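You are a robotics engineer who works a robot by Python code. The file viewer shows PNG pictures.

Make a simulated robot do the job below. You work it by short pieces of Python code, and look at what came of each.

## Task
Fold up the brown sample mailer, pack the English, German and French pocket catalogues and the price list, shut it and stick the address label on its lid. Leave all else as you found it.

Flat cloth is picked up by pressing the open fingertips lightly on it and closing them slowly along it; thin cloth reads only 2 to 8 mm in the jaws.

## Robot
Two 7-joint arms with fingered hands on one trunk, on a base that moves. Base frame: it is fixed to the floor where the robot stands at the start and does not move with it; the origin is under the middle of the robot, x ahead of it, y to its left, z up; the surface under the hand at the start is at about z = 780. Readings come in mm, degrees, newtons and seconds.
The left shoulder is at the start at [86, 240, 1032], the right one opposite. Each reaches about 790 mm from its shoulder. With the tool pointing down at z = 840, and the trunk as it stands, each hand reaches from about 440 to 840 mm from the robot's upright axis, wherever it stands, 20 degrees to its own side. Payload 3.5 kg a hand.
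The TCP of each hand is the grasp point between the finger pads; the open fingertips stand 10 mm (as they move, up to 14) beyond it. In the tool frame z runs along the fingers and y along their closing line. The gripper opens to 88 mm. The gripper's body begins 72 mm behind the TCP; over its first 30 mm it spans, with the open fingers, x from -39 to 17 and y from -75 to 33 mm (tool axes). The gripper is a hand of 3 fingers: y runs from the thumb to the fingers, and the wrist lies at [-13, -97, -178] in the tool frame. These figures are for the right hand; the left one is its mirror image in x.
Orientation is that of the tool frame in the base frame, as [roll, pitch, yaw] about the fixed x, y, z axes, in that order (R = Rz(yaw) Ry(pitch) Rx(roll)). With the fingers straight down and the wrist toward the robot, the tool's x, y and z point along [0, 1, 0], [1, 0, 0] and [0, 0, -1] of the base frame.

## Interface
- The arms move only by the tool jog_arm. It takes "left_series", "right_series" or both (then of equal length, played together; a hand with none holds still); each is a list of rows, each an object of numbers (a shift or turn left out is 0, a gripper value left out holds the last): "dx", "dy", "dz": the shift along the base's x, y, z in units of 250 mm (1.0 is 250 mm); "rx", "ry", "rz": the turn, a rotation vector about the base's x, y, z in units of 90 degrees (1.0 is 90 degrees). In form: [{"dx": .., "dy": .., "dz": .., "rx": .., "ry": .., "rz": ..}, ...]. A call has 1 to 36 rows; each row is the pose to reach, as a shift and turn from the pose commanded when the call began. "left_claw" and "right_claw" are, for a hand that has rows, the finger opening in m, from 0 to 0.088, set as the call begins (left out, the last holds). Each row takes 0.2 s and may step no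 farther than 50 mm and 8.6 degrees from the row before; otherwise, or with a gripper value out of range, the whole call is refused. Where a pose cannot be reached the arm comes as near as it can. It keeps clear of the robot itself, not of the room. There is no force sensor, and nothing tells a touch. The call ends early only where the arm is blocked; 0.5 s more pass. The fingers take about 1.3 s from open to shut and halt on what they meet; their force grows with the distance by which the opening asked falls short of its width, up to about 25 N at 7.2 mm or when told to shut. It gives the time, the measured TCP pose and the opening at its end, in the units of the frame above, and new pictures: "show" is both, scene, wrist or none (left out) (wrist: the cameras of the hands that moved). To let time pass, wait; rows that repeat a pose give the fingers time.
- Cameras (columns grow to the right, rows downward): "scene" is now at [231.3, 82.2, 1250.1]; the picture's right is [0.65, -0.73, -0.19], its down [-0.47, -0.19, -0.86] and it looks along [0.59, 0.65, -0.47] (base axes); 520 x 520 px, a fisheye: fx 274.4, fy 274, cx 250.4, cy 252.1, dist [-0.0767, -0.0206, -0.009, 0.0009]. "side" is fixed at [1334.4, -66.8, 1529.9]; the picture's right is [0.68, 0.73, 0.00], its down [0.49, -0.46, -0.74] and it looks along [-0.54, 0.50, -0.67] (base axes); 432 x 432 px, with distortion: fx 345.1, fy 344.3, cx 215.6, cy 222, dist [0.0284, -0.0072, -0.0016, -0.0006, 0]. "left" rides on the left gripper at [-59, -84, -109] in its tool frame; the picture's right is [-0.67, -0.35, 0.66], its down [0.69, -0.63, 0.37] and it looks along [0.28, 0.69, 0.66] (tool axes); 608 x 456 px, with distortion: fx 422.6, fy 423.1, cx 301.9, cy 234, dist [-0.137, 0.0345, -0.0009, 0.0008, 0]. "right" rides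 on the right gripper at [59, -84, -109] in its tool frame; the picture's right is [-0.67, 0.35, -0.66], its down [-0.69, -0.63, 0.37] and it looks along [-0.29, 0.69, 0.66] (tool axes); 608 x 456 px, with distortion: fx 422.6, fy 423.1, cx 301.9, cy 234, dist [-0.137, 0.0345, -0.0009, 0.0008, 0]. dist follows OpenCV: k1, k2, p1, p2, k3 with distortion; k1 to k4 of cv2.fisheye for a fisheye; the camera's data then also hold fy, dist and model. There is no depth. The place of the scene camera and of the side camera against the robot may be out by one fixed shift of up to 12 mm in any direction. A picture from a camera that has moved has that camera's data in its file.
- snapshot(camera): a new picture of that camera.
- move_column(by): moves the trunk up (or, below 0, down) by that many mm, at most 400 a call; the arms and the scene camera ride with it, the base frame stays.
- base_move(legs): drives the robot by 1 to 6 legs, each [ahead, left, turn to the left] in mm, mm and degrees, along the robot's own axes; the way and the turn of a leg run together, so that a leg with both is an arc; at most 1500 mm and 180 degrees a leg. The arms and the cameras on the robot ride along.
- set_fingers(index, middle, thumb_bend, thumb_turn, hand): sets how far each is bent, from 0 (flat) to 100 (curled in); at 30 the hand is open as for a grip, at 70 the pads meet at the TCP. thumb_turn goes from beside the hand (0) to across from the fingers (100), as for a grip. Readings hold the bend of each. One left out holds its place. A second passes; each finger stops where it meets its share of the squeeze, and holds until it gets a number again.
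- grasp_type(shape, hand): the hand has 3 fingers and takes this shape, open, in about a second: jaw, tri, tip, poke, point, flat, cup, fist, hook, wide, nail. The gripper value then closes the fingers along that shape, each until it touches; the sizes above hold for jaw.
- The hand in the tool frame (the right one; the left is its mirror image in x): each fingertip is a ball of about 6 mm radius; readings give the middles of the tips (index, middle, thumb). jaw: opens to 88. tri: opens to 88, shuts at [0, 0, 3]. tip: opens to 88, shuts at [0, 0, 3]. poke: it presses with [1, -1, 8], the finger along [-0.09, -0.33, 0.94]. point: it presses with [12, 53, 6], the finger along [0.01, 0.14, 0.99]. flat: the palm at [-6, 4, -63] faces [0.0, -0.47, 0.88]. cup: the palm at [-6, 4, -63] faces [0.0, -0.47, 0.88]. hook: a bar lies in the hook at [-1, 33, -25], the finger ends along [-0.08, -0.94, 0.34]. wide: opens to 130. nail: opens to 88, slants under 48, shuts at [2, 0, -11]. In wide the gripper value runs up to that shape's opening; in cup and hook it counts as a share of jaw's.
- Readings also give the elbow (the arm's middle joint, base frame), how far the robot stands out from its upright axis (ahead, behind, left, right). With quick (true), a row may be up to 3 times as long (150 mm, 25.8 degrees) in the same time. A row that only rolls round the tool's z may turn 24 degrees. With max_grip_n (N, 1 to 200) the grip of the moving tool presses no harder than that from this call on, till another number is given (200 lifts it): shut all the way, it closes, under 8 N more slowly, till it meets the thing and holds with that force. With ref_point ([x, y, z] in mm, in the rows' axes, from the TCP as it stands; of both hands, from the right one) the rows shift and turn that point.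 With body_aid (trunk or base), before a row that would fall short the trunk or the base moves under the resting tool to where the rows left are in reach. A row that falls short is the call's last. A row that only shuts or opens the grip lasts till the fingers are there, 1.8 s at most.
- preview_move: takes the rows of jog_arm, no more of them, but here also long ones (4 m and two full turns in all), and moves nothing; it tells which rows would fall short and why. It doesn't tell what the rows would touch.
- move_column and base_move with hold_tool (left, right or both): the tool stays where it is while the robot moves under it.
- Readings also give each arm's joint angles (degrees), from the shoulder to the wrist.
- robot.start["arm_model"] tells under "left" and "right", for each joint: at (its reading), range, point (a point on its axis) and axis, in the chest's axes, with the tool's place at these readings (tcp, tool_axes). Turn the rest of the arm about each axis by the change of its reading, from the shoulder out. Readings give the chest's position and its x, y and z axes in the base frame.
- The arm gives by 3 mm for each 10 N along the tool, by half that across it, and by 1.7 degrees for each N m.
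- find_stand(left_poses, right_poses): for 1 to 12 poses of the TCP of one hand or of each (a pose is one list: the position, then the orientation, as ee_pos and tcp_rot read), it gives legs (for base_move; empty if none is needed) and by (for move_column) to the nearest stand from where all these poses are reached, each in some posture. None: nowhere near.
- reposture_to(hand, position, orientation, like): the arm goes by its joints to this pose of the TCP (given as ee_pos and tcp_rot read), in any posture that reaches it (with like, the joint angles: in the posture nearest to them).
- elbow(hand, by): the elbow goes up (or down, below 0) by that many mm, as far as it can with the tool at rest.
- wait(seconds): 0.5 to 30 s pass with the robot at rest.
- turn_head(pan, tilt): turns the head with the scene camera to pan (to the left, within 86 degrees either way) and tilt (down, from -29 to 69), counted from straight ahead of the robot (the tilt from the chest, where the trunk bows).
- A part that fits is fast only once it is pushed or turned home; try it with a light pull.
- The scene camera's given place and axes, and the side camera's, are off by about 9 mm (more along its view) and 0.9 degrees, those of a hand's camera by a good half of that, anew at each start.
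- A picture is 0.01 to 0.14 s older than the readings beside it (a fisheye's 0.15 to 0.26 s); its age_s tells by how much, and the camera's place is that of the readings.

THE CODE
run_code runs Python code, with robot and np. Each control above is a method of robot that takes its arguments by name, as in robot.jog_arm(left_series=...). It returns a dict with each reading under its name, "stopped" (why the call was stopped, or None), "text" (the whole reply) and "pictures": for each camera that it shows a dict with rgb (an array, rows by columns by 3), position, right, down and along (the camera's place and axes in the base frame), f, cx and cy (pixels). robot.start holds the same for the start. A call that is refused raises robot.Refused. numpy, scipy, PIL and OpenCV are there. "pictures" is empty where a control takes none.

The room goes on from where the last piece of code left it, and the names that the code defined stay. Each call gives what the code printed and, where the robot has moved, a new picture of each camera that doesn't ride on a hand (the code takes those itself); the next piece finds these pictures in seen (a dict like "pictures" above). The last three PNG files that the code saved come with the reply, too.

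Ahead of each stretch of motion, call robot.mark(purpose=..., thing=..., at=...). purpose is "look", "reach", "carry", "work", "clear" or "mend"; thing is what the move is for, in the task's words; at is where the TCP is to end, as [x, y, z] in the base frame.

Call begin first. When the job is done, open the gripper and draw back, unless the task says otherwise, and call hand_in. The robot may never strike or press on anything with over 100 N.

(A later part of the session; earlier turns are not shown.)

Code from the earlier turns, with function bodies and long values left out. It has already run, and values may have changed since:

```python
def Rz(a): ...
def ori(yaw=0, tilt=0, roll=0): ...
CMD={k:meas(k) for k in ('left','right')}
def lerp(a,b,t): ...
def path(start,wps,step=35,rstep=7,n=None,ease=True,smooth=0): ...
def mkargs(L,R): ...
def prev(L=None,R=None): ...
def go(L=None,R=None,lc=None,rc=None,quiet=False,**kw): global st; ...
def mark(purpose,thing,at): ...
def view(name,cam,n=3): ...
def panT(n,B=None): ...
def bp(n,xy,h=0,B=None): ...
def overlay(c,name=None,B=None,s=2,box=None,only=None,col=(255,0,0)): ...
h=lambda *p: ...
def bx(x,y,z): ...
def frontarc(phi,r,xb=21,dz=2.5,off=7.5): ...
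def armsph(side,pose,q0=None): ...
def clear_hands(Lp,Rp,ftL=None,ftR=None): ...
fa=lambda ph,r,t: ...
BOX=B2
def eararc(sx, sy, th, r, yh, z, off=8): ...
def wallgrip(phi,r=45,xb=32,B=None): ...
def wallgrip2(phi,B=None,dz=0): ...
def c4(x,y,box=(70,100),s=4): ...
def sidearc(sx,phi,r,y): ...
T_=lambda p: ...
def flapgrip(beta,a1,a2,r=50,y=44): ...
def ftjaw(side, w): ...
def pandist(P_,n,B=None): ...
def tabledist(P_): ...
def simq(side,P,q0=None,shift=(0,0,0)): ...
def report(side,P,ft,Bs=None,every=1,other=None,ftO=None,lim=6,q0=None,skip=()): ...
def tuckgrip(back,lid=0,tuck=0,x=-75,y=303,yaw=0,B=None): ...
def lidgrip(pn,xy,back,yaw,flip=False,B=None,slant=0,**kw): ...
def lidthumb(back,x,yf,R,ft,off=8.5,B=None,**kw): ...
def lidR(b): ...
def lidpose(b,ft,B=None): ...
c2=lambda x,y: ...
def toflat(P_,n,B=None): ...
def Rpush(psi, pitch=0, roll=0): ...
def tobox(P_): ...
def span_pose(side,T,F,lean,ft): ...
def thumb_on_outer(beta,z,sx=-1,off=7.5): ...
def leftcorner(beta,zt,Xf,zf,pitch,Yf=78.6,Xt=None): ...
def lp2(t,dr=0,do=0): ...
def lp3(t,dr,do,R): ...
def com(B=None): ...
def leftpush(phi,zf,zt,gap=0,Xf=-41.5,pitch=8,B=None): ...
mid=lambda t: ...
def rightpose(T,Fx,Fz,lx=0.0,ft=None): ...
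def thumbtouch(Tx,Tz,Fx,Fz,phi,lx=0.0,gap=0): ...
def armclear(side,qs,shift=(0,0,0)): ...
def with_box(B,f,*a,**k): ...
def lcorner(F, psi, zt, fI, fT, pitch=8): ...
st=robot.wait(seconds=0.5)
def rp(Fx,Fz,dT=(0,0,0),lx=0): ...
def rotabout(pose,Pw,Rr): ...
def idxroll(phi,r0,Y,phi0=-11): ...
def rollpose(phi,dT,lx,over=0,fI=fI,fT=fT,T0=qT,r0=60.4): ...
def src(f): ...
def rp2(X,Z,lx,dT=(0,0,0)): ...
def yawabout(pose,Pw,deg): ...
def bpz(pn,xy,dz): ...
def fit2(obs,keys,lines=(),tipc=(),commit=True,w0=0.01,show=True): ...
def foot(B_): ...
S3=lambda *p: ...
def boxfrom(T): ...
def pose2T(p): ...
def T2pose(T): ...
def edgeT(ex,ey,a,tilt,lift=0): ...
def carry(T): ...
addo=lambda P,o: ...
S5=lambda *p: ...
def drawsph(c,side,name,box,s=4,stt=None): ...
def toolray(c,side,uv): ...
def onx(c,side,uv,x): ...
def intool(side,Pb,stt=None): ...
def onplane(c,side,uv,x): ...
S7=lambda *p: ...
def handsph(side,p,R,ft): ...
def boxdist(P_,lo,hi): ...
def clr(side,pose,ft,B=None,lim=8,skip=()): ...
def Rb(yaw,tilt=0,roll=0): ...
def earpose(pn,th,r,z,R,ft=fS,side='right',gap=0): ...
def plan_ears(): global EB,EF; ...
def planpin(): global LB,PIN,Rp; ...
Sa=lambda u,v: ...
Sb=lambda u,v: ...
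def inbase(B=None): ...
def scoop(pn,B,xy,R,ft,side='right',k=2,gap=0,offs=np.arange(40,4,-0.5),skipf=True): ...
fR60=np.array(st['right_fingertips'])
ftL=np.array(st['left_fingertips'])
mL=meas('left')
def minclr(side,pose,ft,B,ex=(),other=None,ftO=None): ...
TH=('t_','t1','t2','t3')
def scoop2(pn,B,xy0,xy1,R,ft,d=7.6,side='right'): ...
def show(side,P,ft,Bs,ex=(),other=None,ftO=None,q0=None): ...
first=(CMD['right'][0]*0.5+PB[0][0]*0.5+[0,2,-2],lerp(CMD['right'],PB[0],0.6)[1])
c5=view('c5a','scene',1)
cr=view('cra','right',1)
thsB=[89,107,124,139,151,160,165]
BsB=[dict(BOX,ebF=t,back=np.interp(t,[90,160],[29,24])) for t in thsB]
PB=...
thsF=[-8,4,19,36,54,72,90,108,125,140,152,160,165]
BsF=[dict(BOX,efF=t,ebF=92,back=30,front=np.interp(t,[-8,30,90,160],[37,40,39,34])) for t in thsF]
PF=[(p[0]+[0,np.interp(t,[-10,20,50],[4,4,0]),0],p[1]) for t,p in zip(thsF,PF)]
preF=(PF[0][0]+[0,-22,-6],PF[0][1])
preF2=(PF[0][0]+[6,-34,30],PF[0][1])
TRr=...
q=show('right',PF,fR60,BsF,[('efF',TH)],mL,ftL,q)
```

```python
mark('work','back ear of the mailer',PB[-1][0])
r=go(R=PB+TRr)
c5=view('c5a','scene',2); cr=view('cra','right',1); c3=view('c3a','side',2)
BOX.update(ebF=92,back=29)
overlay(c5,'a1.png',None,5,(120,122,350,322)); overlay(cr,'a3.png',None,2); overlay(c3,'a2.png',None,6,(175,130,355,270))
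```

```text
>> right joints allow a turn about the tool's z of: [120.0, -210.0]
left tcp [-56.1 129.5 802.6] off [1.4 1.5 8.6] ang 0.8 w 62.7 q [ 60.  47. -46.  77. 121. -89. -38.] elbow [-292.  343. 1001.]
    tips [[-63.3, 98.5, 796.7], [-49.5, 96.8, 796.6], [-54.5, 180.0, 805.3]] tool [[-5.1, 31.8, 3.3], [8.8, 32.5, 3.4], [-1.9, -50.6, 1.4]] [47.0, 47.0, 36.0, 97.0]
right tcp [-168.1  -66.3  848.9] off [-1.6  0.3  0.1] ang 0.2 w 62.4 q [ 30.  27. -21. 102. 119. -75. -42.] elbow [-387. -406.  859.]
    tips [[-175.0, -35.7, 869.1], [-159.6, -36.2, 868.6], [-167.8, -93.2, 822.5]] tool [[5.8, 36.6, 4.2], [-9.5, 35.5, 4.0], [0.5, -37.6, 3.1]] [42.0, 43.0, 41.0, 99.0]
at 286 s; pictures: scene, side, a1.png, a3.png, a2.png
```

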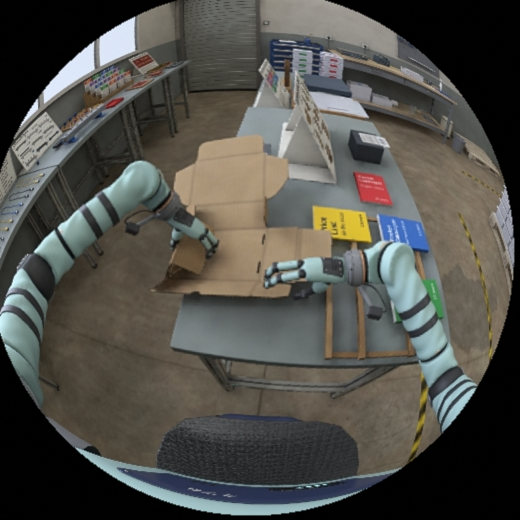

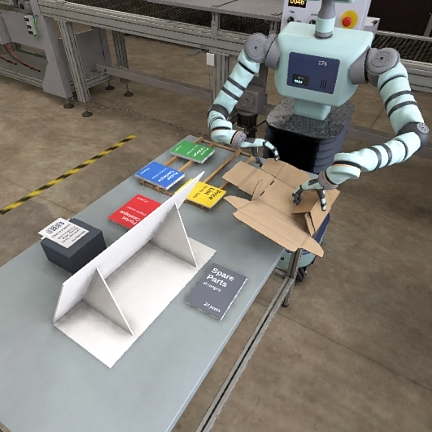

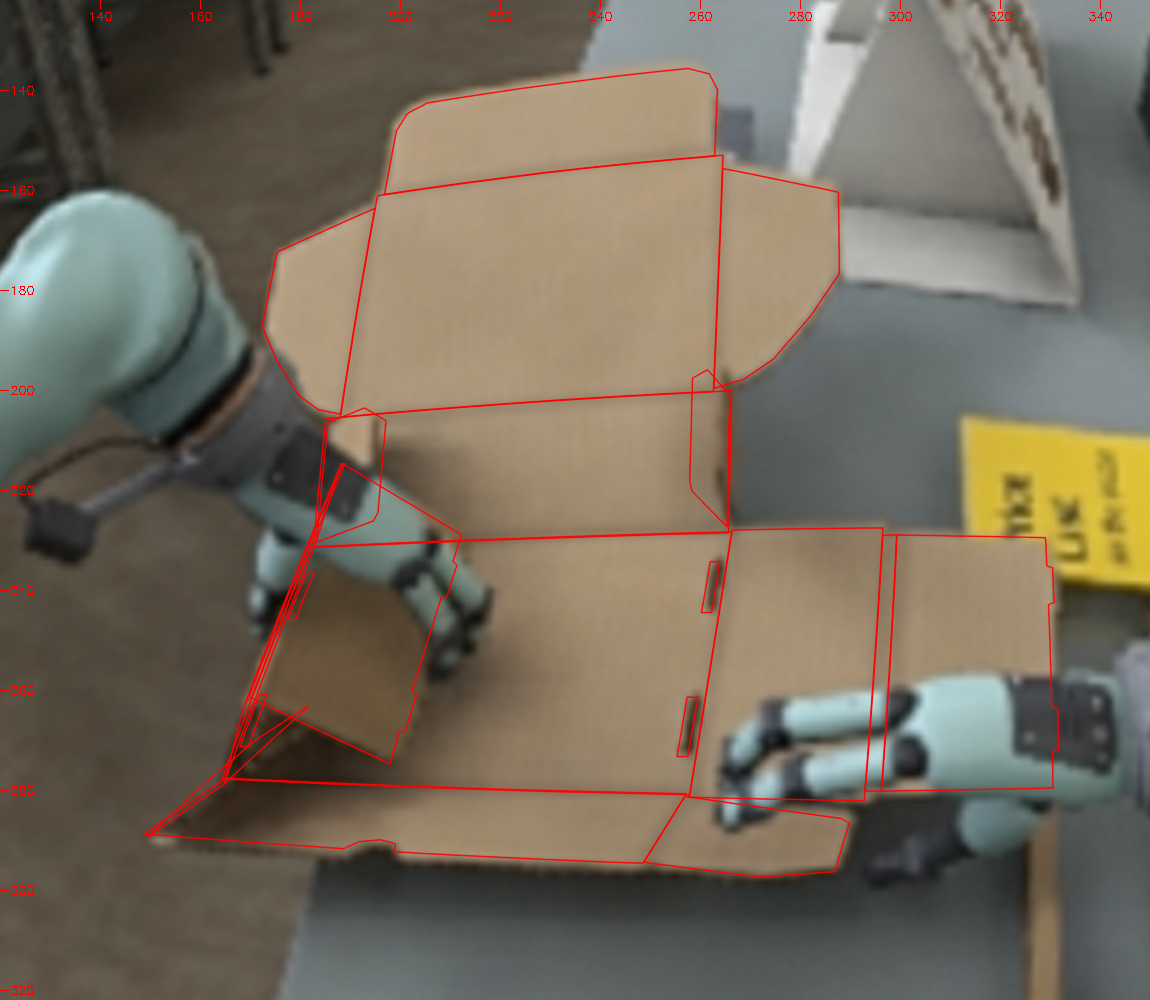

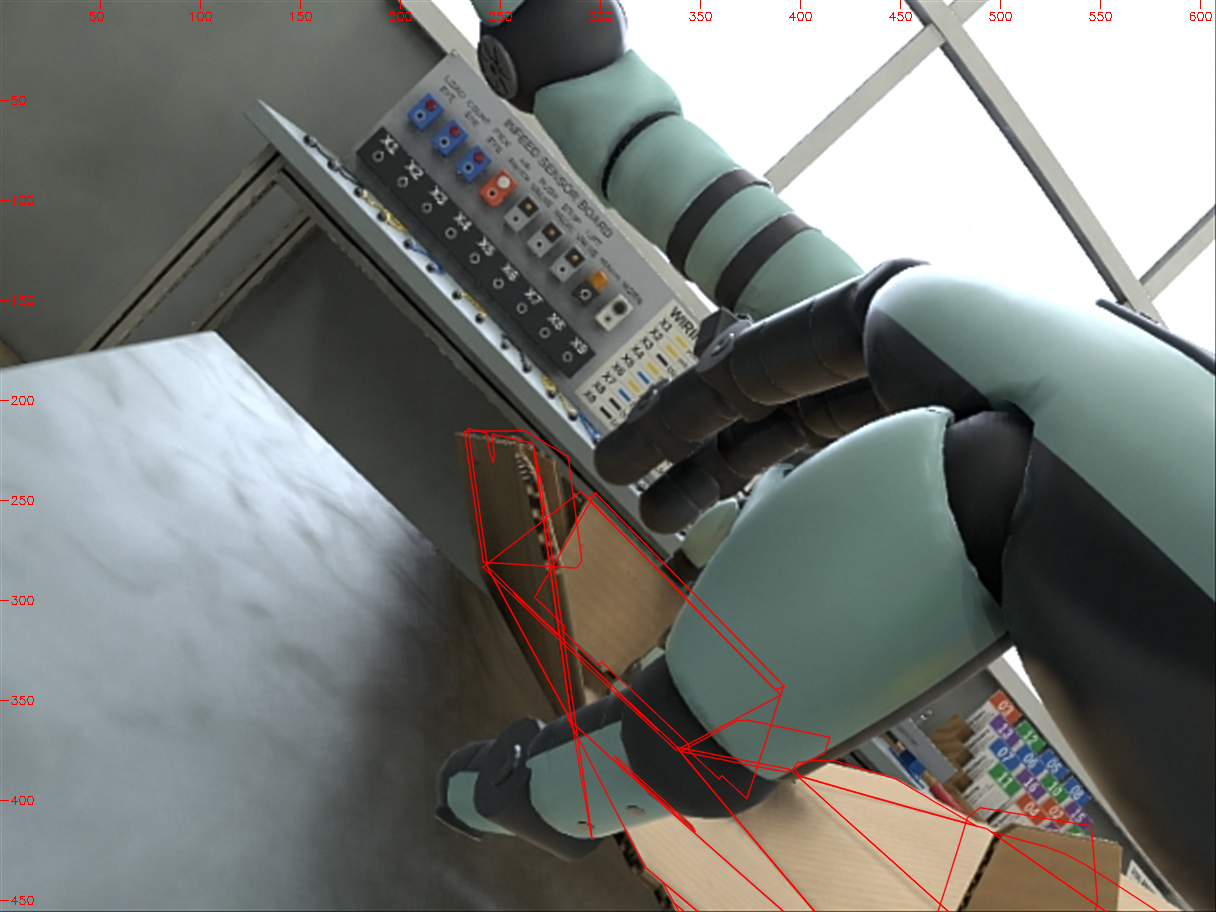

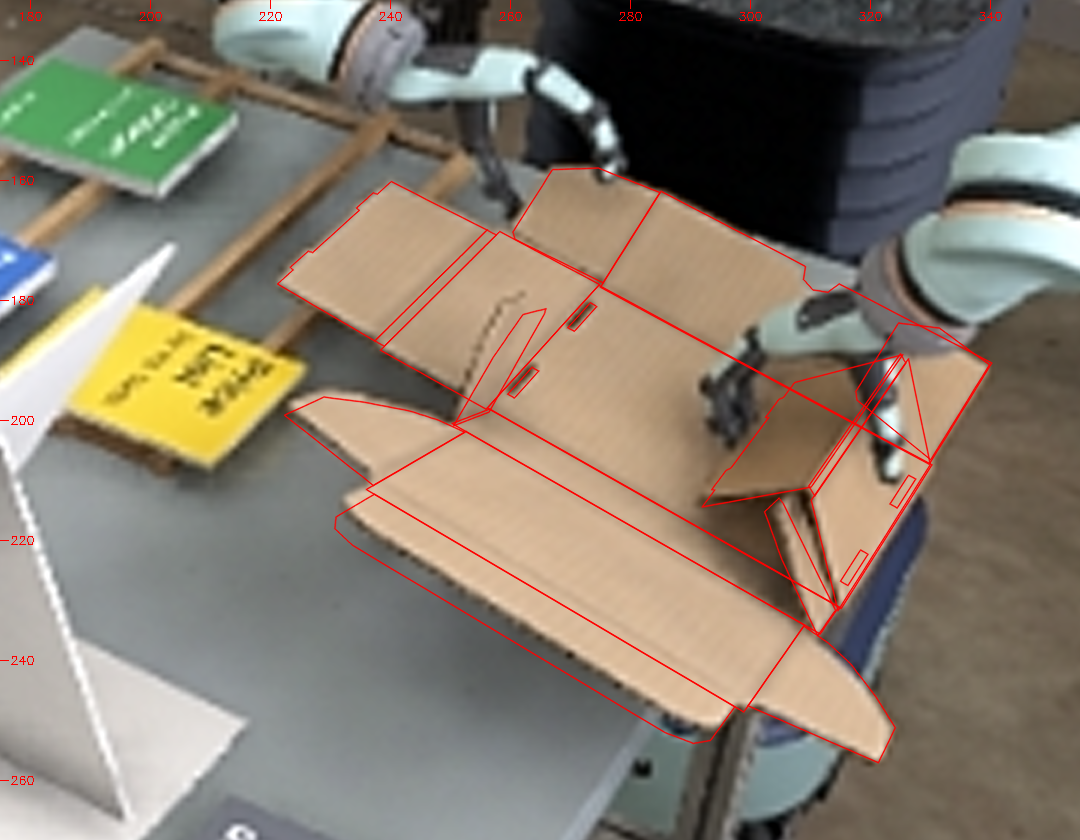

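```python
BOX.update(ebF=80,back=31,dz=11.5,front=36)
BsF=[dict(BOX,efF=t,front=np.interp(t,[-8,30,90,160],[36,37,36,31])) for t in thsF]
PF=[scoop2('efF',B,(108.2+75,-71.3-27),(108.2+52,-71.3-27),ori(90,np.interp(t,[0,60,127,160],[40,32,19,19]),0),fR60,d=np.interp(t,[0,40,140,165],[10,7.6,7.6,7.6])) for t,B in zip(thsF,BsF)]
PF=[(p[0]+[0,np.interp(t,[-10,20,50],[4,4,0]),np.interp(t,[130,165],[0,-5])],p[1]) for t,p in zip(thsF,PF)]
PF=[(PF[0][0]*0.5+CMD['right'][0]*0.5+[0,2,-2],PF[0][1])]+PF; BsF=[BsF[0]]+BsF
q=show('right',PF,fR60,BsF,[('efF',TH)],mL,ftL)
# the flap
seq=[(0,0),(8,6),(20,10),(33,10),(47,10),(61,10),(75,12),(88,18),(98,32),(104,50),(107,68),(108,84)]
BsG=[dict(BOX,outF=o,spF=s_*0.75,inF=s_*0.25,efF=max(88,o+5),ebF=max(80,o+5)) for o,s_ in seq]
PG=[scoop2('inF',B,(262,-8),(240,-8),ori(87,np.interp(o+s_,[0,60,110,190],[42,40,42,50]),0),fR60,d=np.interp(o,[0,30],[9,7.6])) for (o,s_),B in zip(seq,BsG)]
PG=[(p[0]+[0,np.interp(o,[0,20,50],[4,4,0]),0],p[1]) for (o,s_),p in zip(seq,PG)]
preG=(PG[0][0]+[0,-26,-6],PG[0][1]); preG2=(PG[0][0]+[-10,-40,32],PG[0][1])
TR2=path(PF[-1],[(PF[-1][0]+[8,-8,36],PF[-1][1]),((-108,0,925),lerp(PF[-1],preG,0.3)[1]),((-95,-110,915),lerp(PF[-1],preG,0.8)[1]),preG2,preG],step=32,smooth=0.6)
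q=show('right',TR2,fR60,[dict(BOX,efF=t,front=35) for t in (150,120,90)],[],mL,ftL,q)
q=show('right',PG,fR60,BsG,[('inF',TH)],mL,ftL,q)
```

```text
0 [-165.  -54.  848.] (13.1, 'efF:i_tip') [ 30.  25. -22. 101. 115. -72. -41.] err 0
1 [-163.  -45.  852.] (16.9, 'efF:i_tip') [ 31.  24. -23. 101. 114. -72. -40.] err 0
2 [-156.  -44.  862.] (20.3, 'outF:t_tip') [ 33.  24. -23. 101. 114. -72. -38.] err 0
3 [-146.  -38.  874.] (22.3, 'outF:t_tip') [ 37.  25. -24. 100. 113. -72. -35.] err 0
4 [-136.  -29.  883.] (29.1, 'efF:thenar') [ 41.  25. -25.  98. 111. -72. -31.] err 0
5 [-128.  -16.  889.] (29.4, 'efF:thenar') [ 44.  24. -27.  97. 108. -72. -28.] err 0
6 [-122.   -1.  892.] (32.0, 'efF:thenar') [ 48.  23. -29.  95. 106. -73. -24.] err 0
7 [-118.   17.  891.] (35.1, 'efF:thenar') [ 52.  21. -32.  93. 102. -73. -20.] err 0
8 [-119.   34.  886.] (38.7, 'efF:thenar') [ 55.  20. -35.  91.  99. -74. -17.] err 0
9 [-122.   49.  877.] (39.5, 'front:t_tip') [ 57.  18. -38.  89.  96. -74. -14.] err 0
10 [-127.   59.  867.] (30.6, 'front:t_tip') [ 57.  16. -39.  88.  94. -73. -14.] err 0
11 [-131.   65.  857.] (21.0, 'front:t_tip') [ 56.  15. -39.  87.  93. -72. -15.] err 0
12 [-135.   68.  850.] (13.8, 'front:t_tip') [ 55.  15. -40.  87.  92. -71. -16.] err 0
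13 [-137.   70.  845.] (9.1, 'front:t_tip') [ 55.  14. -40.  87.  91. -71. -16.] err 0
0 [-133.   66.  860.] (-4.9, 'efF:t_tip') [ 56.  15. -40.  88.  92. -72. -14.] err 0
1 [-126.   54.  885.] (-5.7, 'efF:t_tip') [ 58.  18. -38.  90.  96. -74. -12.] err 0
2 [-118.   31.  903.] (-4.8, 'efF:t_tip') [ 57.  21. -35.  92. 100. -75. -14.] err 0
3 [-111.    7.  919.] (18.3, 'efF:t_tip') [ 55.  24. -31.  94. 104. -75. -16.] err 0
4 [-105.  -22.  923.] (41.6, 'efF:i_tip') [ 52.  27. -28.  95. 109. -75. -20.] err 0
5 [-102.  -52.  920.] (43.0, 'efF:i_tip') [ 48.  29. -24.  96. 114. -76. -25.] err 0
6 [-98. -82. 918.] (55.3, 'inF:t_tip') [ 45.  31. -20.  95. 119. -77. -30.] err 0
7 [ -94. -112.  913.] (44.2, 'inF:t_tip') [ 42.  33. -17.  94. 125. -79. -35.] err 0
8 [ -88. -140.  903.] (29.4, 'inF:t_tip') [ 39.  34. -14.  90. 130. -82. -40.] err 0
9 [ -81. -163.  890.] (26.0, 'inF:t_tip') [ 38.  34. -12.  86. 135. -85. -44.] err 0
10 [ -74. -163.  867.] (16.2, 'inF:t_tip') [ 38.  32. -12.  81. 135. -86. -48.] err 0
11 [ -71. -158.  853.] (15.5, 'inF:t_tip') [ 38.  30. -12.  78. 135. -87. -50.] err 0
0 [ -71. -132.  859.] (28.4, 'bar1:t_tip') [ 39.  28. -14.  80. 131. -84. -49.] err 0
1 [ -70. -124.  884.] (37.0, 'inF:thenar') [ 41.  29. -14.  83. 130. -82. -45.] err 0
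2 [ -69. -107.  912.] (35.6, 'inF:thenar') [ 44.  30. -16.  86. 128. -80. -40.] err 0
3 [-68. -87. 933.] (35.1, 'inF:thenar') [ 47.  29. -17.  88. 125. -77. -36.] err 0
4 [-67. -64. 952.] (38.3, 'inF:thenar') [ 50.  28. -19.  88. 122. -75. -33.] err 0
5 [-65. -35. 965.] (41.7, 'inF:thenar') [ 53.  25. -21.  88. 119. -73. -31.] err 0
6 [-63.  -2. 971.] (45.9, 'inF:thenar') [ 56.  22. -22.  86. 115. -70. -30.] err 0
7 [-61.  33. 967.] (47.8, 'spF:t_tip') [ 57.  17. -24.  82. 112. -68. -32.] err 0
8 [-59.  65. 952.] (47.8, 'spF:t_tip') [ 58.  12. -24.  77. 110. -65. -37.] err 0
9 [-58.  85. 930.] (np.float64(28.0), 'hand') [ 56.   7. -23.  71. 111. -63. -45.] err 0
10 [-58.  92. 908.] (np.float64(18.0), 'hand') [ 55.   4. -21.  67. 113. -64. -52.] err 0
11 [-58.  91. 891.] (np.float64(5.0), 'hand') [ 53.   3. -20.  64. 115. -65. -57.] err 0
at 286 s; pictures: none, as the robot has not moved
```

```python
mark('work','front ear of the mailer',PF[-1][0])
r=go(R=PF+TR2)
c5=view('c5a','scene',2); cr=view('cra','right',1); c3=view('c3a','side',2)
BOX.update(efF=88)
overlay(c5,'a1.png',None,5,(120,122,350,322)); overlay(cr,'a3.png',None,2); overlay(c3,'a2.png',None,6,(175,130,355,270))
```

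```text
>> right joints allow a turn about the tool's z of: [150.0, -190.0]
left tcp [-56.2 129.3 802.5] off [1.3 1.3 8.5] ang 0.9 w 62.7 q [ 60.  47. -46.  77. 121. -89. -38.] elbow [-291.  348.  998.]
    tips [[-63.4, 98.3, 796.5], [-49.6, 96.6, 796.4], [-54.5, 179.8, 805.3]] tool [[-5.1, 31.8, 3.3], [8.8, 32.5, 3.4], [-1.9, -50.6, 1.4]] [47.0, 47.0, 36.0, 97.0]
right tcp [ -69.7 -158.2  850.7] off [ 0.8 -0.6 -1.9] ang 0.1 w 60.4 q [ 38.  30. -11.  79. 135. -87. -50.] elbow [-350. -416.  891.]
    tips [[-73.9, -128.0, 872.1], [-58.7, -129.8, 871.5], [-71.6, -183.2, 825.1]] tool [[5.8, 36.6, 4.2], [-9.5, 35.5, 4.0], [0.5, -35.7, 2.2]] [42.0, 43.0, 44.0, 99.0]
at 291 s; pictures: scene, side, a1.png, a3.png, a2.png
```

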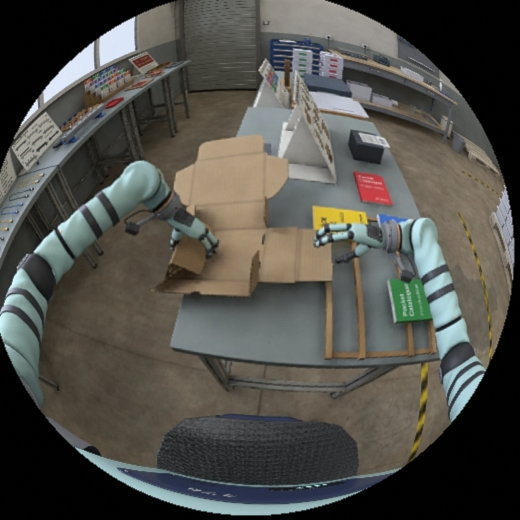

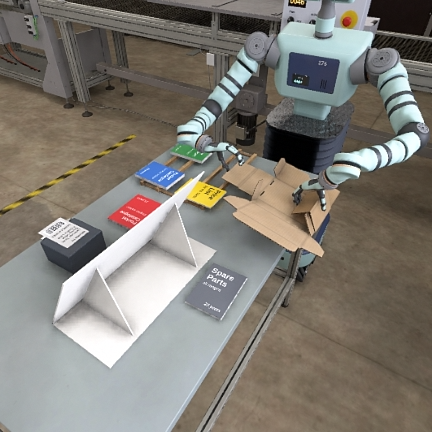

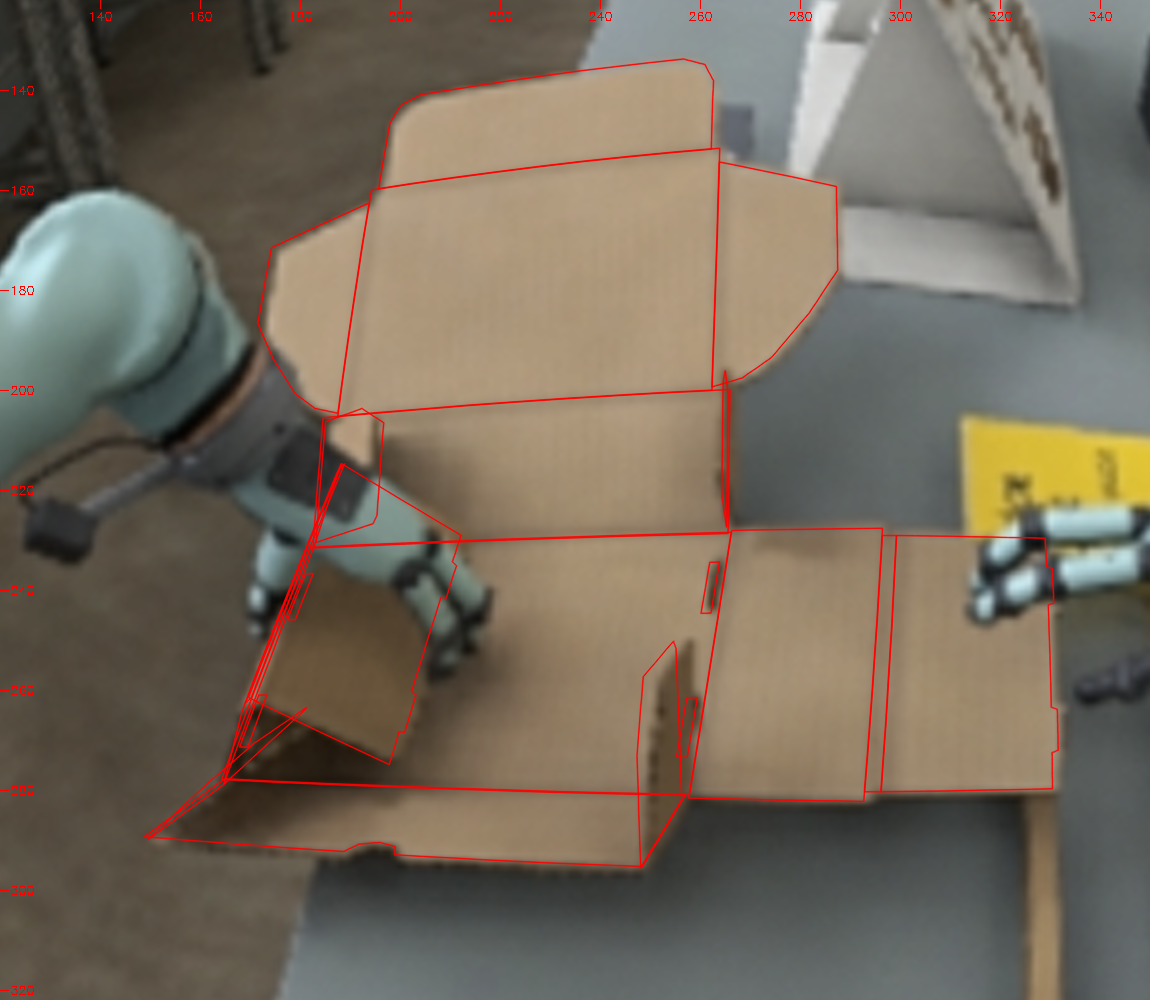

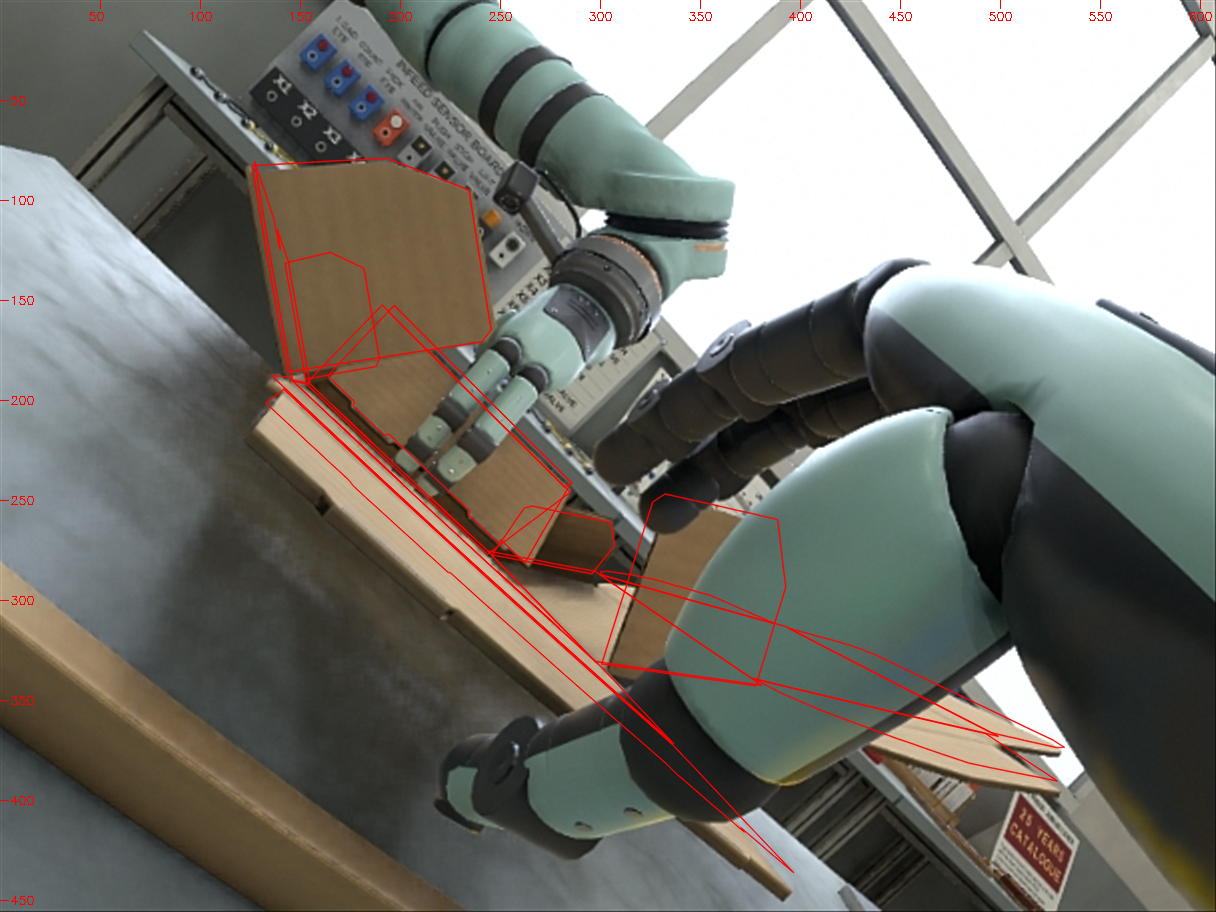

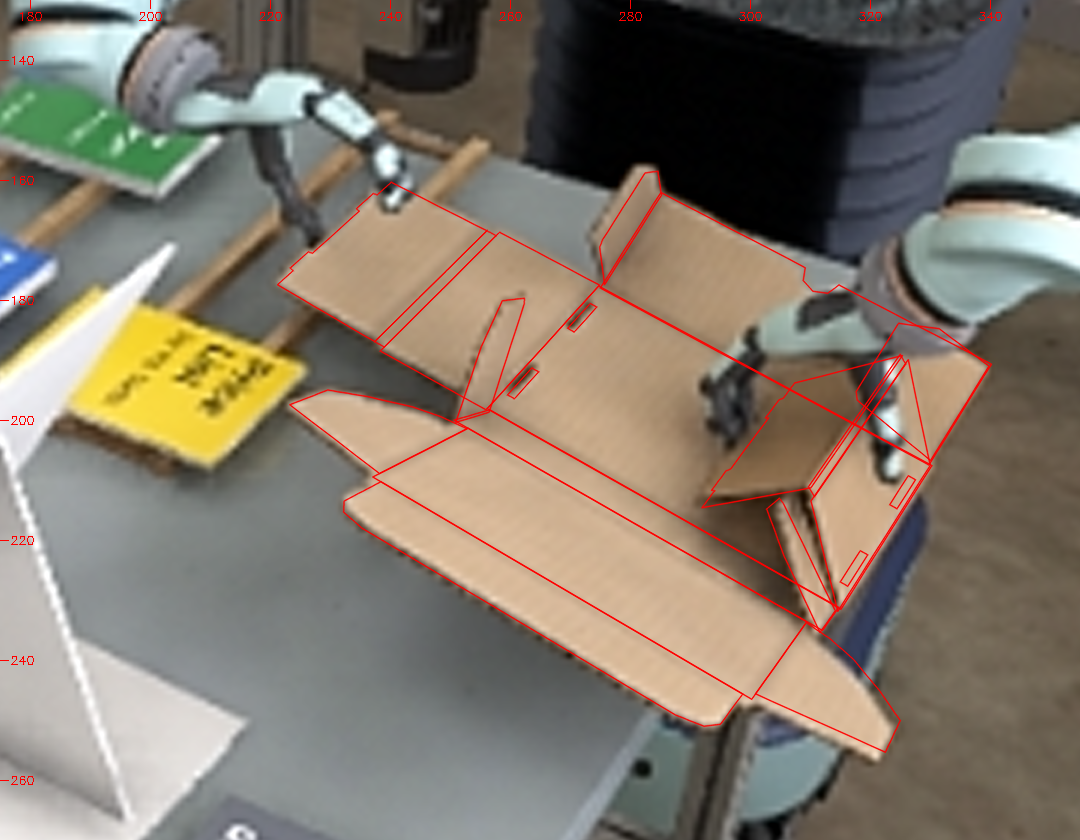

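```python
BOX.update(efF=82)
in0=(np.r_[PG[0][0][:2],CMD['right'][0][2]-0.5],PG[0][1])
rowsG=[(in0[0]*0.5+CMD['right'][0]*0.5,in0[1]),in0,(PG[0][0]+[0,1,3],PG[0][1])]+PG[1:8]
mark('work','right side flap of the mailer',rowsG[-1][0])
r=go(R=rowsG)
c5=view('c5a','scene',2); cr=view('cra','right',1); c3=view('c3a','side',2)
overlay(c5,'a1.png',BsG[7],5,(120,122,350,322)); overlay(cr,'a3.png',BsG[7],2); overlay(c3,'a2.png',BsG[7],6,(175,110,355,270))
```

```text
>> right joints allow a turn about the tool's z of: [130.0, -210.0]
left tcp [-56.1 129.5 802.6] off [1.4 1.5 8.6] ang 0.4 w 62.6 q [ 60.  47. -46.  77. 121. -89. -38.] elbow [-294.  345. 1000.]
    tips [[-63.4, 98.4, 796.9], [-49.6, 96.8, 796.7], [-54.5, 180.0, 805.1]] tool [[-5.1, 31.8, 3.3], [8.8, 32.5, 3.4], [-1.9, -50.6, 1.4]] [47.0, 47.0, 36.0, 97.0]
right tcp [-60.5  32.8 967.1] off [ 0.7 -0.3 -0.2] ang 0.3 w 59.0 q [ 57.  18. -23.  83. 112. -68. -31.] elbow [-272. -319.  932.]
    tips [[-64.7, 63.2, 988.3], [-49.5, 61.4, 987.8], [-62.4, 7.7, 941.7]] tool [[5.8, 36.6, 4.2], [-9.5, 35.5, 4.0], [0.5, -35.7, 2.2]] [42.0, 43.0, 45.0, 99.0]
at 294 s; pictures: scene, side, a1.png, a3.png, a2.png
```

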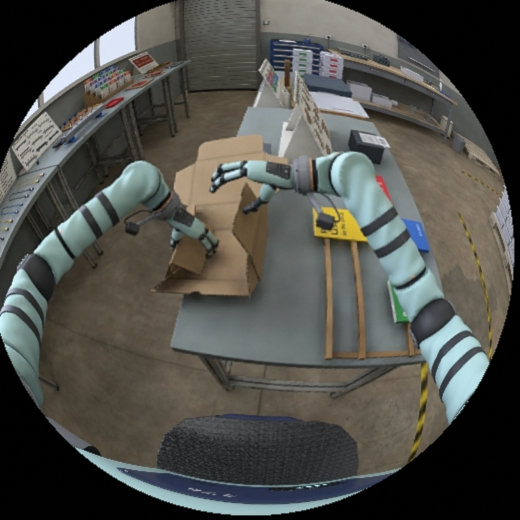

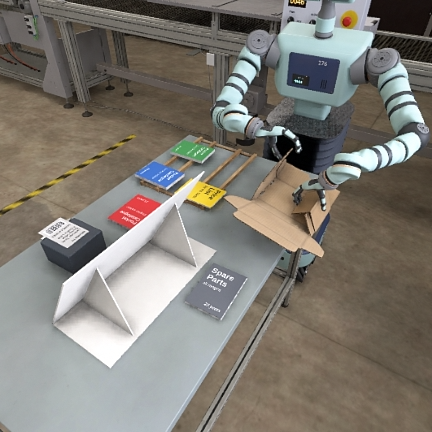

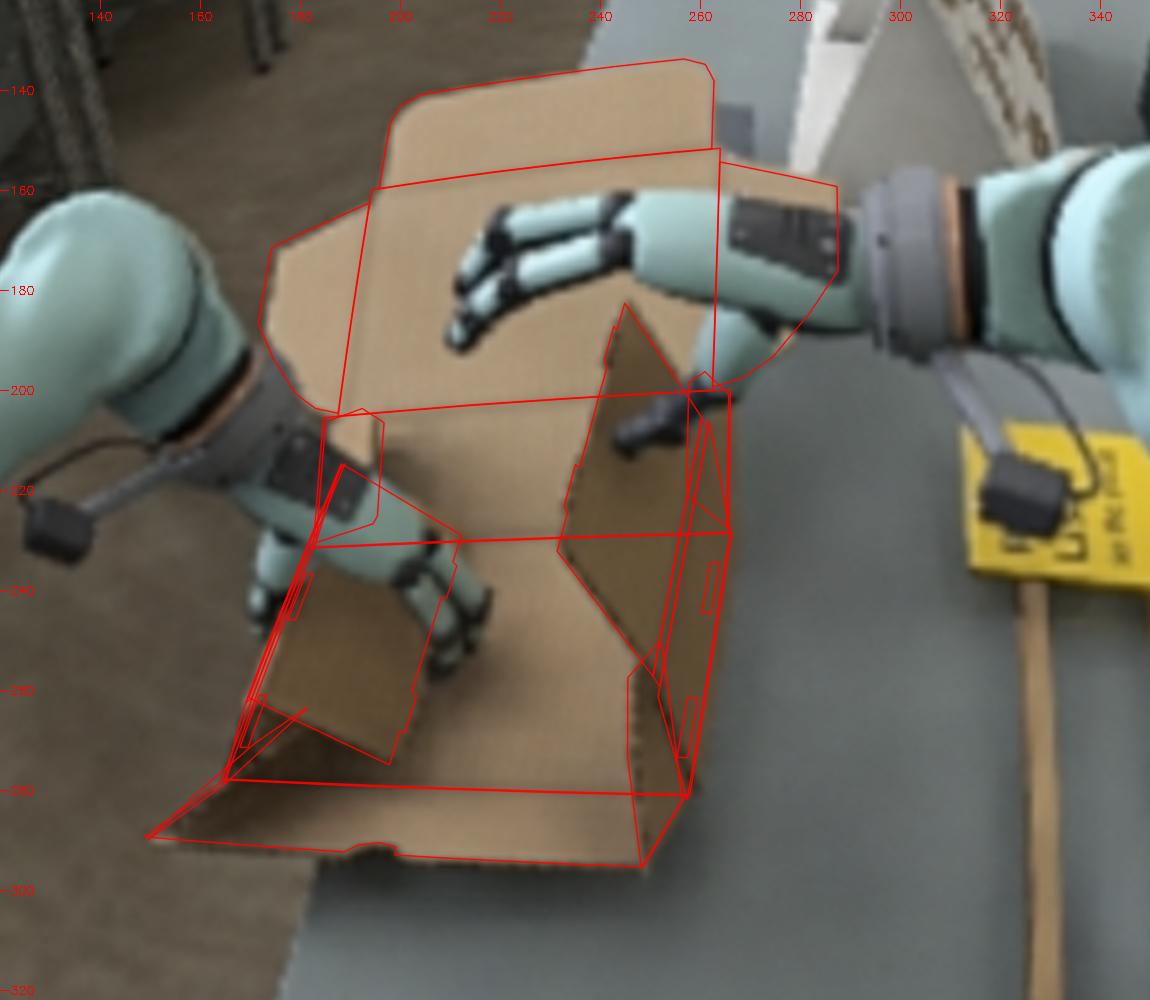

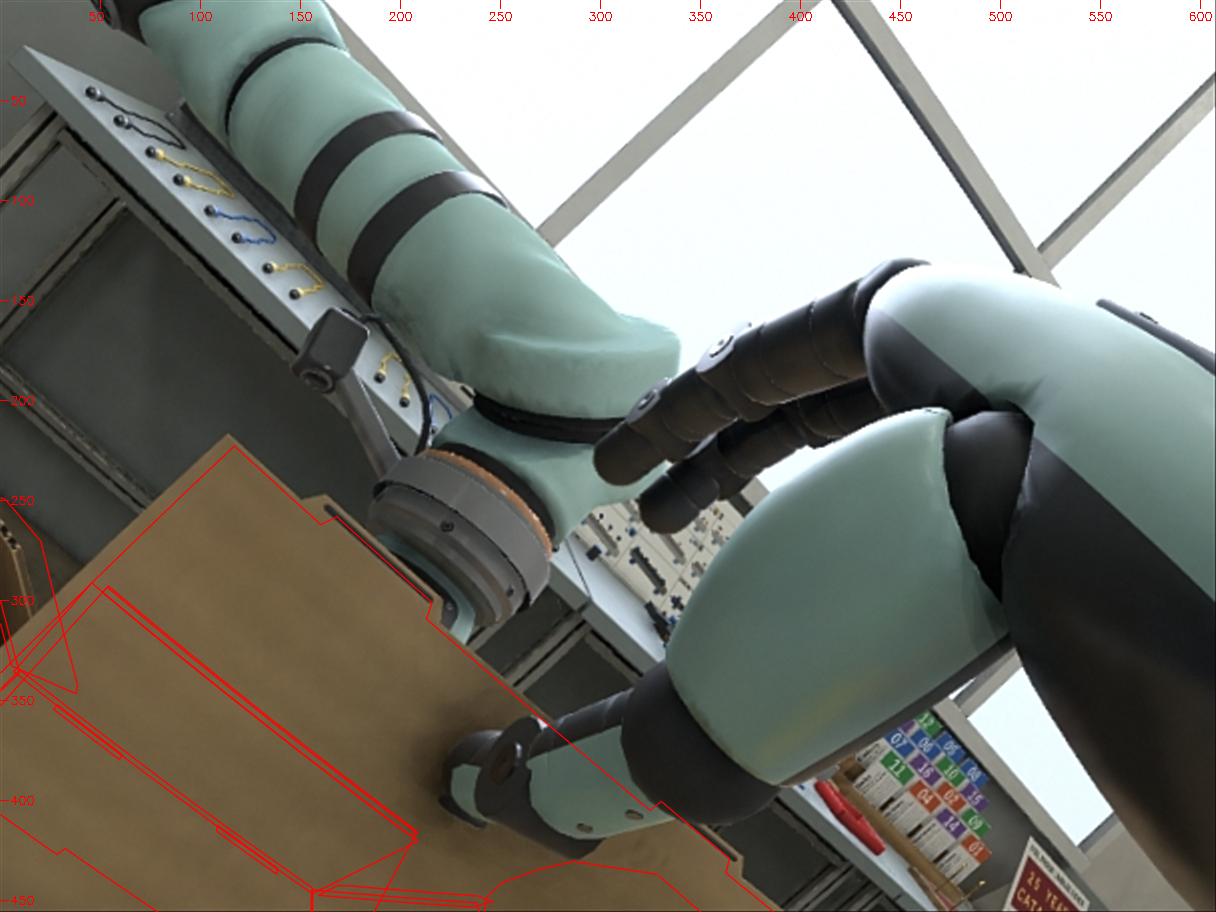

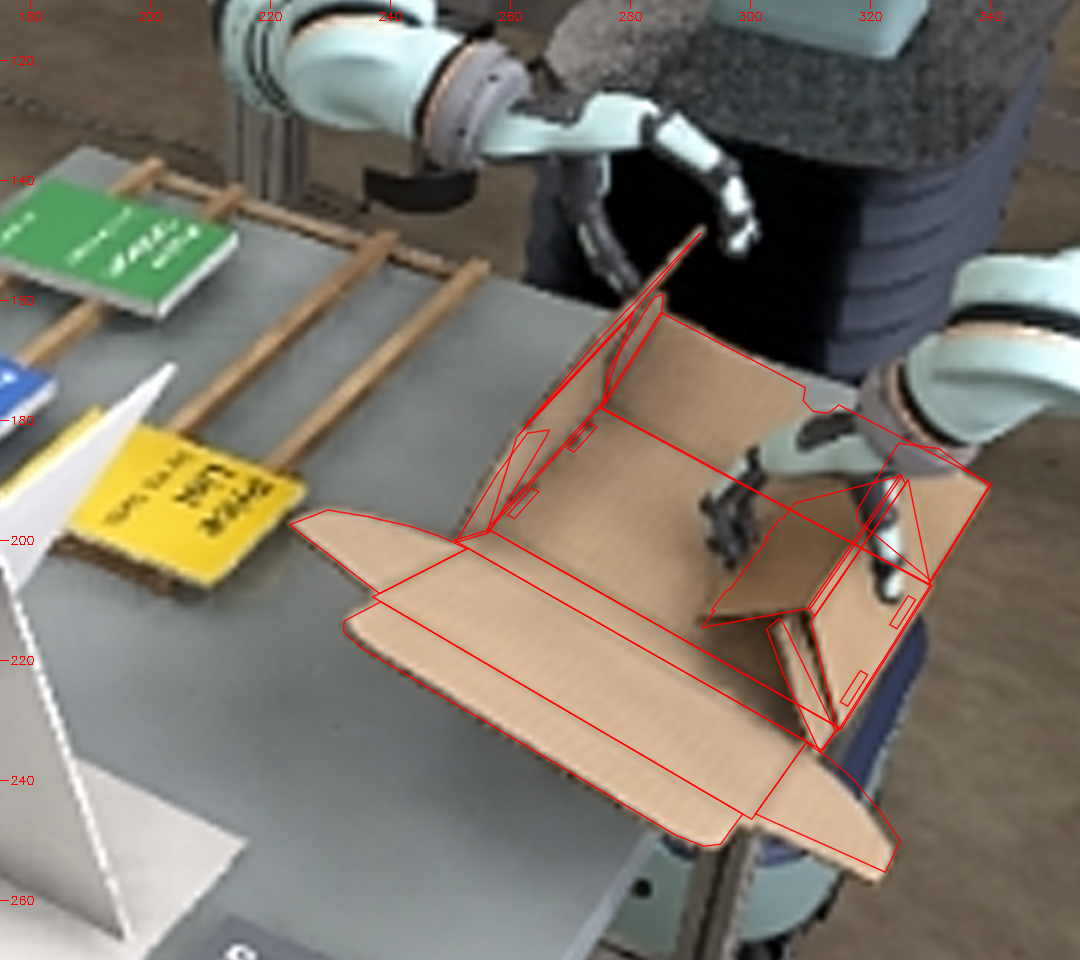

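```python
BOX.update(BsG[7])
Brest=dict(BOX,pitch=0,dz=0,roll=0,front=50,back=33,lid=-3,outN=64,spN=25,inN=52,efN=95,ebN=85,outF=50,spF=15,inF=5,efF=82,ebF=80)
for b,l in ((33,-3),(29,-4),(40,-2)): print(b,with_box(dict(Brest,back=b,lid=l),com)[0].round(1))
print(with_box(Brest,lambda:tobox(bp('inN',np.array([[-186.2,0],[-256.7,0]]))).round()))
print(st['text'][-330:])
```

```text
33 [ 3.7 65.4 47.8]
29 [ 3.7 67.6 44.1]
40 [ 3.7 61.2 53.5]
[[-140.    0.   68.]
 [ -85.    0.  112.]]
bout the tool's z of: [130.0, -210.0]
trunk travel left (down, up): [-195.0, 260.0]
robot x, y, heading: [567.3, 1235.9, -71.8]
stands out: [621.0, 256.0, 476.0, 341.0]
chest position: [576.6, 1212.5, 1117.0]
chest axes: [[0.3042, -0.9355, -0.1796], [0.9509, 0.3095, -0.0016], [0.057, -0.1703, 0.9837]]
head pan, tilt: [5.0, 42.0]
at 294 s; pictures: none, as the robot has not moved
```

```python
seq=[(98,32),(104,50),(107,66),(108,74)]
BsG2=[dict(BOX,outF=o,spF=s_*0.75,inF=s_*0.25,efF=o+5,ebF=o+5) for o,s_ in seq]
PG2=[scoop2('inF',B,(262,-8),(240,-8),ori(87,np.interp(o+s_,[110,190],[42,52]),0),fR60) for (o,s_),B in zip(seq,BsG2)]
Bopen=dict(BOX,outF=50,spF=15,inF=5,efF=82,ebF=80)
def frontpinch(B,xb=-30,hh=52,tilt=40,roll=0):
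    return (bp('front',(xb,-71.3-hh),-1,B),ori(B['a']+90,tilt,roll))
FP=frontpinch(Bopen,-30,52,42,5); FP=(FP[0]-FP[1]@[0,0,3.],FP[1])
slope=panT('front',Bopen)[:3,:3]@[0,-1,0]
FPpre=(FP[0]+slope*38+[0,0,4],FP[1])
TR3=path(PG2[-1],[(PG2[-1][0]+[-16,-12,34],lerp(PG2[-1],FP,0.05)[1]),((-135,62,955),lerp(PG2[-1],FP,0.3)[1]),((-190,85,905),lerp(PG2[-1],FP,0.72)[1]),FPpre],step=30,rstep=7.8,smooth=0.6)
f36=ftjaw('right',40)
q=show('right',PG2,fR60,BsG2,[('inF',TH)],mL,ftL)
q=show('right',TR3,fR60,[BsG2[-2],BsG2[1],BsG2[0],BsG[7],Bopen],[],mL,ftL,q)
IN3=path(FPpre,[FP],n=3)
q=show('right',IN3,f36,Bopen,[],mL,ftL,q)
prev(R=PG2+TR3+IN3)
```

```text
0 [-59.  65. 953.] (47.8, 'spF:t_tip') [ 57.  11. -23.  77. 110. -65. -38.] err 0
1 [-58.  85. 931.] (np.float64(29.0), 'hand') [ 56.   7. -22.  71. 112. -64. -46.] err 0
2 [-58.  91. 911.] (np.float64(21.0), 'hand') [ 54.   4. -20.  67. 114. -64. -53.] err 0
3 [-58.  92. 901.] (np.float64(15.0), 'hand') [ 53.   3. -19.  65. 115. -65. -56.] err 0
0 [-64.  87. 914.] (2.8, 'inF:t_tip') [ 52.   5. -21.  72. 112. -62. -51.] err 0
1 [-79.  79. 935.] (4.2, 'inF:t_tip') [ 48.   8. -24.  84. 103. -55. -41.] err 0
2 [-99.  72. 944.] (-0.9, 'inF:t_tip') [ 43.  10. -27.  97.  84. -47. -25.] err 0
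3 [-121.   66.  951.] (13.1, 'inF:t1') [ 37.   8. -28. 108.  63. -48.  -7.] err 0
4 [-139.   64.  950.] (49.5, 'inF:flange') [ 30.   2. -28. 115.  46. -53.   3.] err 0
5 [-151.   69.  941.] (56.8, 'efF:t3') [ 22.  -6. -31. 118.  31. -54.   6.] err 0
6 [-163.   74.  930.] (52.4, 'front:t_tip') [ 14. -13. -35. 119.  16. -53.   7.] err 0
7 [-174.   78.  919.] (46.1, 'front:t_tip') [  4. -20. -40. 118.  -1. -48.   8.] err 0
8 [-185.   84.  908.] (44.1, 'front:t_tip') [  1. -20. -46. 116. -23. -46.  25.] err 0
9 [-191.   94.  893.] (40.3, 'front:t_tip') [  3. -20. -52. 109. -42. -51.  48.] err 0
10 [-192.  109.  874.] (36.4, 'front:t_tip') [  9. -20. -56. 100. -52. -64.  70.] err 0
11 [-194.  124.  855.] (35.8, 'front:t_tip') [ 20. -20. -61.  89. -48. -84.  91.] err 0
12 [-195.  131.  845.] (31.5, 'table:t_tip') [ 28. -20. -64.  83. -39. -97. 103.] err 0
0 [-185.  129.  836.] (18.8, 'front:m_tip') [ 29. -19. -63.  82. -39. -95. 104.] err 0
1 [-174.  127.  828.] (17.2, 'front:t_tip') [ 30. -19. -62.  80. -39. -94. 105.] err 0
2 [-164.  125.  819.] (12.7, 'table:t_tip') [ 31. -18. -62.  78. -38. -92. 106.] err 0
right hand would fall short: row 13 (row 13: the arm would meet the robot's body; short by 6.0 mm and 3.0 degrees; another posture of the arm reaches the last pose; with body_aid the robot looks for a place from which the rows are in reach)
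right fingertips at the last pose, as now bent (base frame): [[882.0, 850.0, 841.0], [867.0, 847.0, 839.0], [864.0, 902.0, 794.0]]
at 294 s; pictures: scene, side
```

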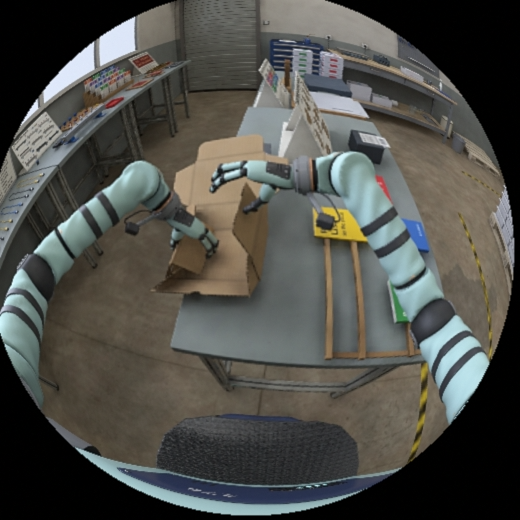

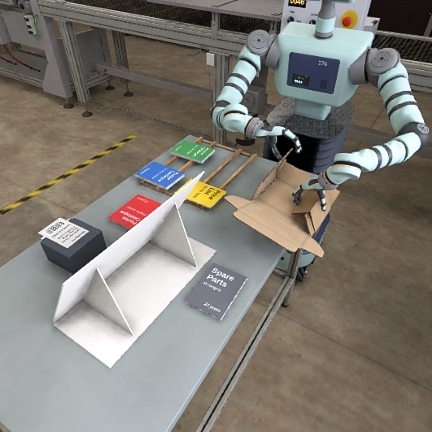

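```python
def pv(L=None,R=None):
    t=robot.preview_move(**mkargs(L,R))['text'].split('\n'); return ' | '.join(l for l in t if 'fingertips' not in l)[:260]
def frontpinch(B,xb=25,hh=52,tilt=30,roll=0,dyaw=0):
    R=ori(B['a']+90+dyaw,tilt,roll); return (bp('front',(xb,-71.3-hh),-1,B)-R@[0,0,3.],R)
for xb,tilt,dyaw,roll in ((25,35,10,0),(25,30,20,5),(25,25,15,8),(35,30,25,5)):
    FP=frontpinch(Bopen,xb,52,tilt,roll,dyaw); FPpre=(FP[0]+slope*30+[0,0,12],FP[1])
    TR3=path(PG2[-1],[(PG2[-1][0]+[-16,-12,34],lerp(PG2[-1],FP,0.05)[1]),((-135,62,955),lerp(PG2[-1],FP,0.3)[1]),((-185,60,905),lerp(PG2[-1],FP,0.72)[1]),FPpre],step=30,rstep=7.8,smooth=0.6)
    IN3=path(FPpre,[FP],n=3)
    print(xb,tilt,dyaw,roll,FP[0].round(),minclr('right',FP,f36,Bopen,[],mL,ftL),simq('right',PG2+TR3+IN3)[-1][0].round(),pv(R=PG2+TR3+IN3))
```

```text
25 35 10 0 [-167.   71.  830.] (14.8, 'front:t3') [ 12. -18. -50.  99. -42. -71.  68.] right hand would fall short: row 15 (row 15: the arm would meet the robot's body; short by 12.0 mm and 5.0 degrees; another posture of the arm reaches the last pose; with body_aid the robot looks for a place from which the rows are in reach)
25 30 20 5 [-167.   71.  830.] (12.4, 'front:t3') [  9. -18. -43. 106. -22. -62.  44.] every row is in reach
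25 25 15 8 [-166.   71.  830.] (11.4, 'front:t3') [ 14. -17. -44. 106. -17. -73.  54.] every row is in reach
35 30 25 5 [-167.   61.  832.] (11.7, 'front:t3') [ 10. -14. -41. 110. -12. -62.  37.] every row is in reach
at 294 s; pictures: scene, side
```

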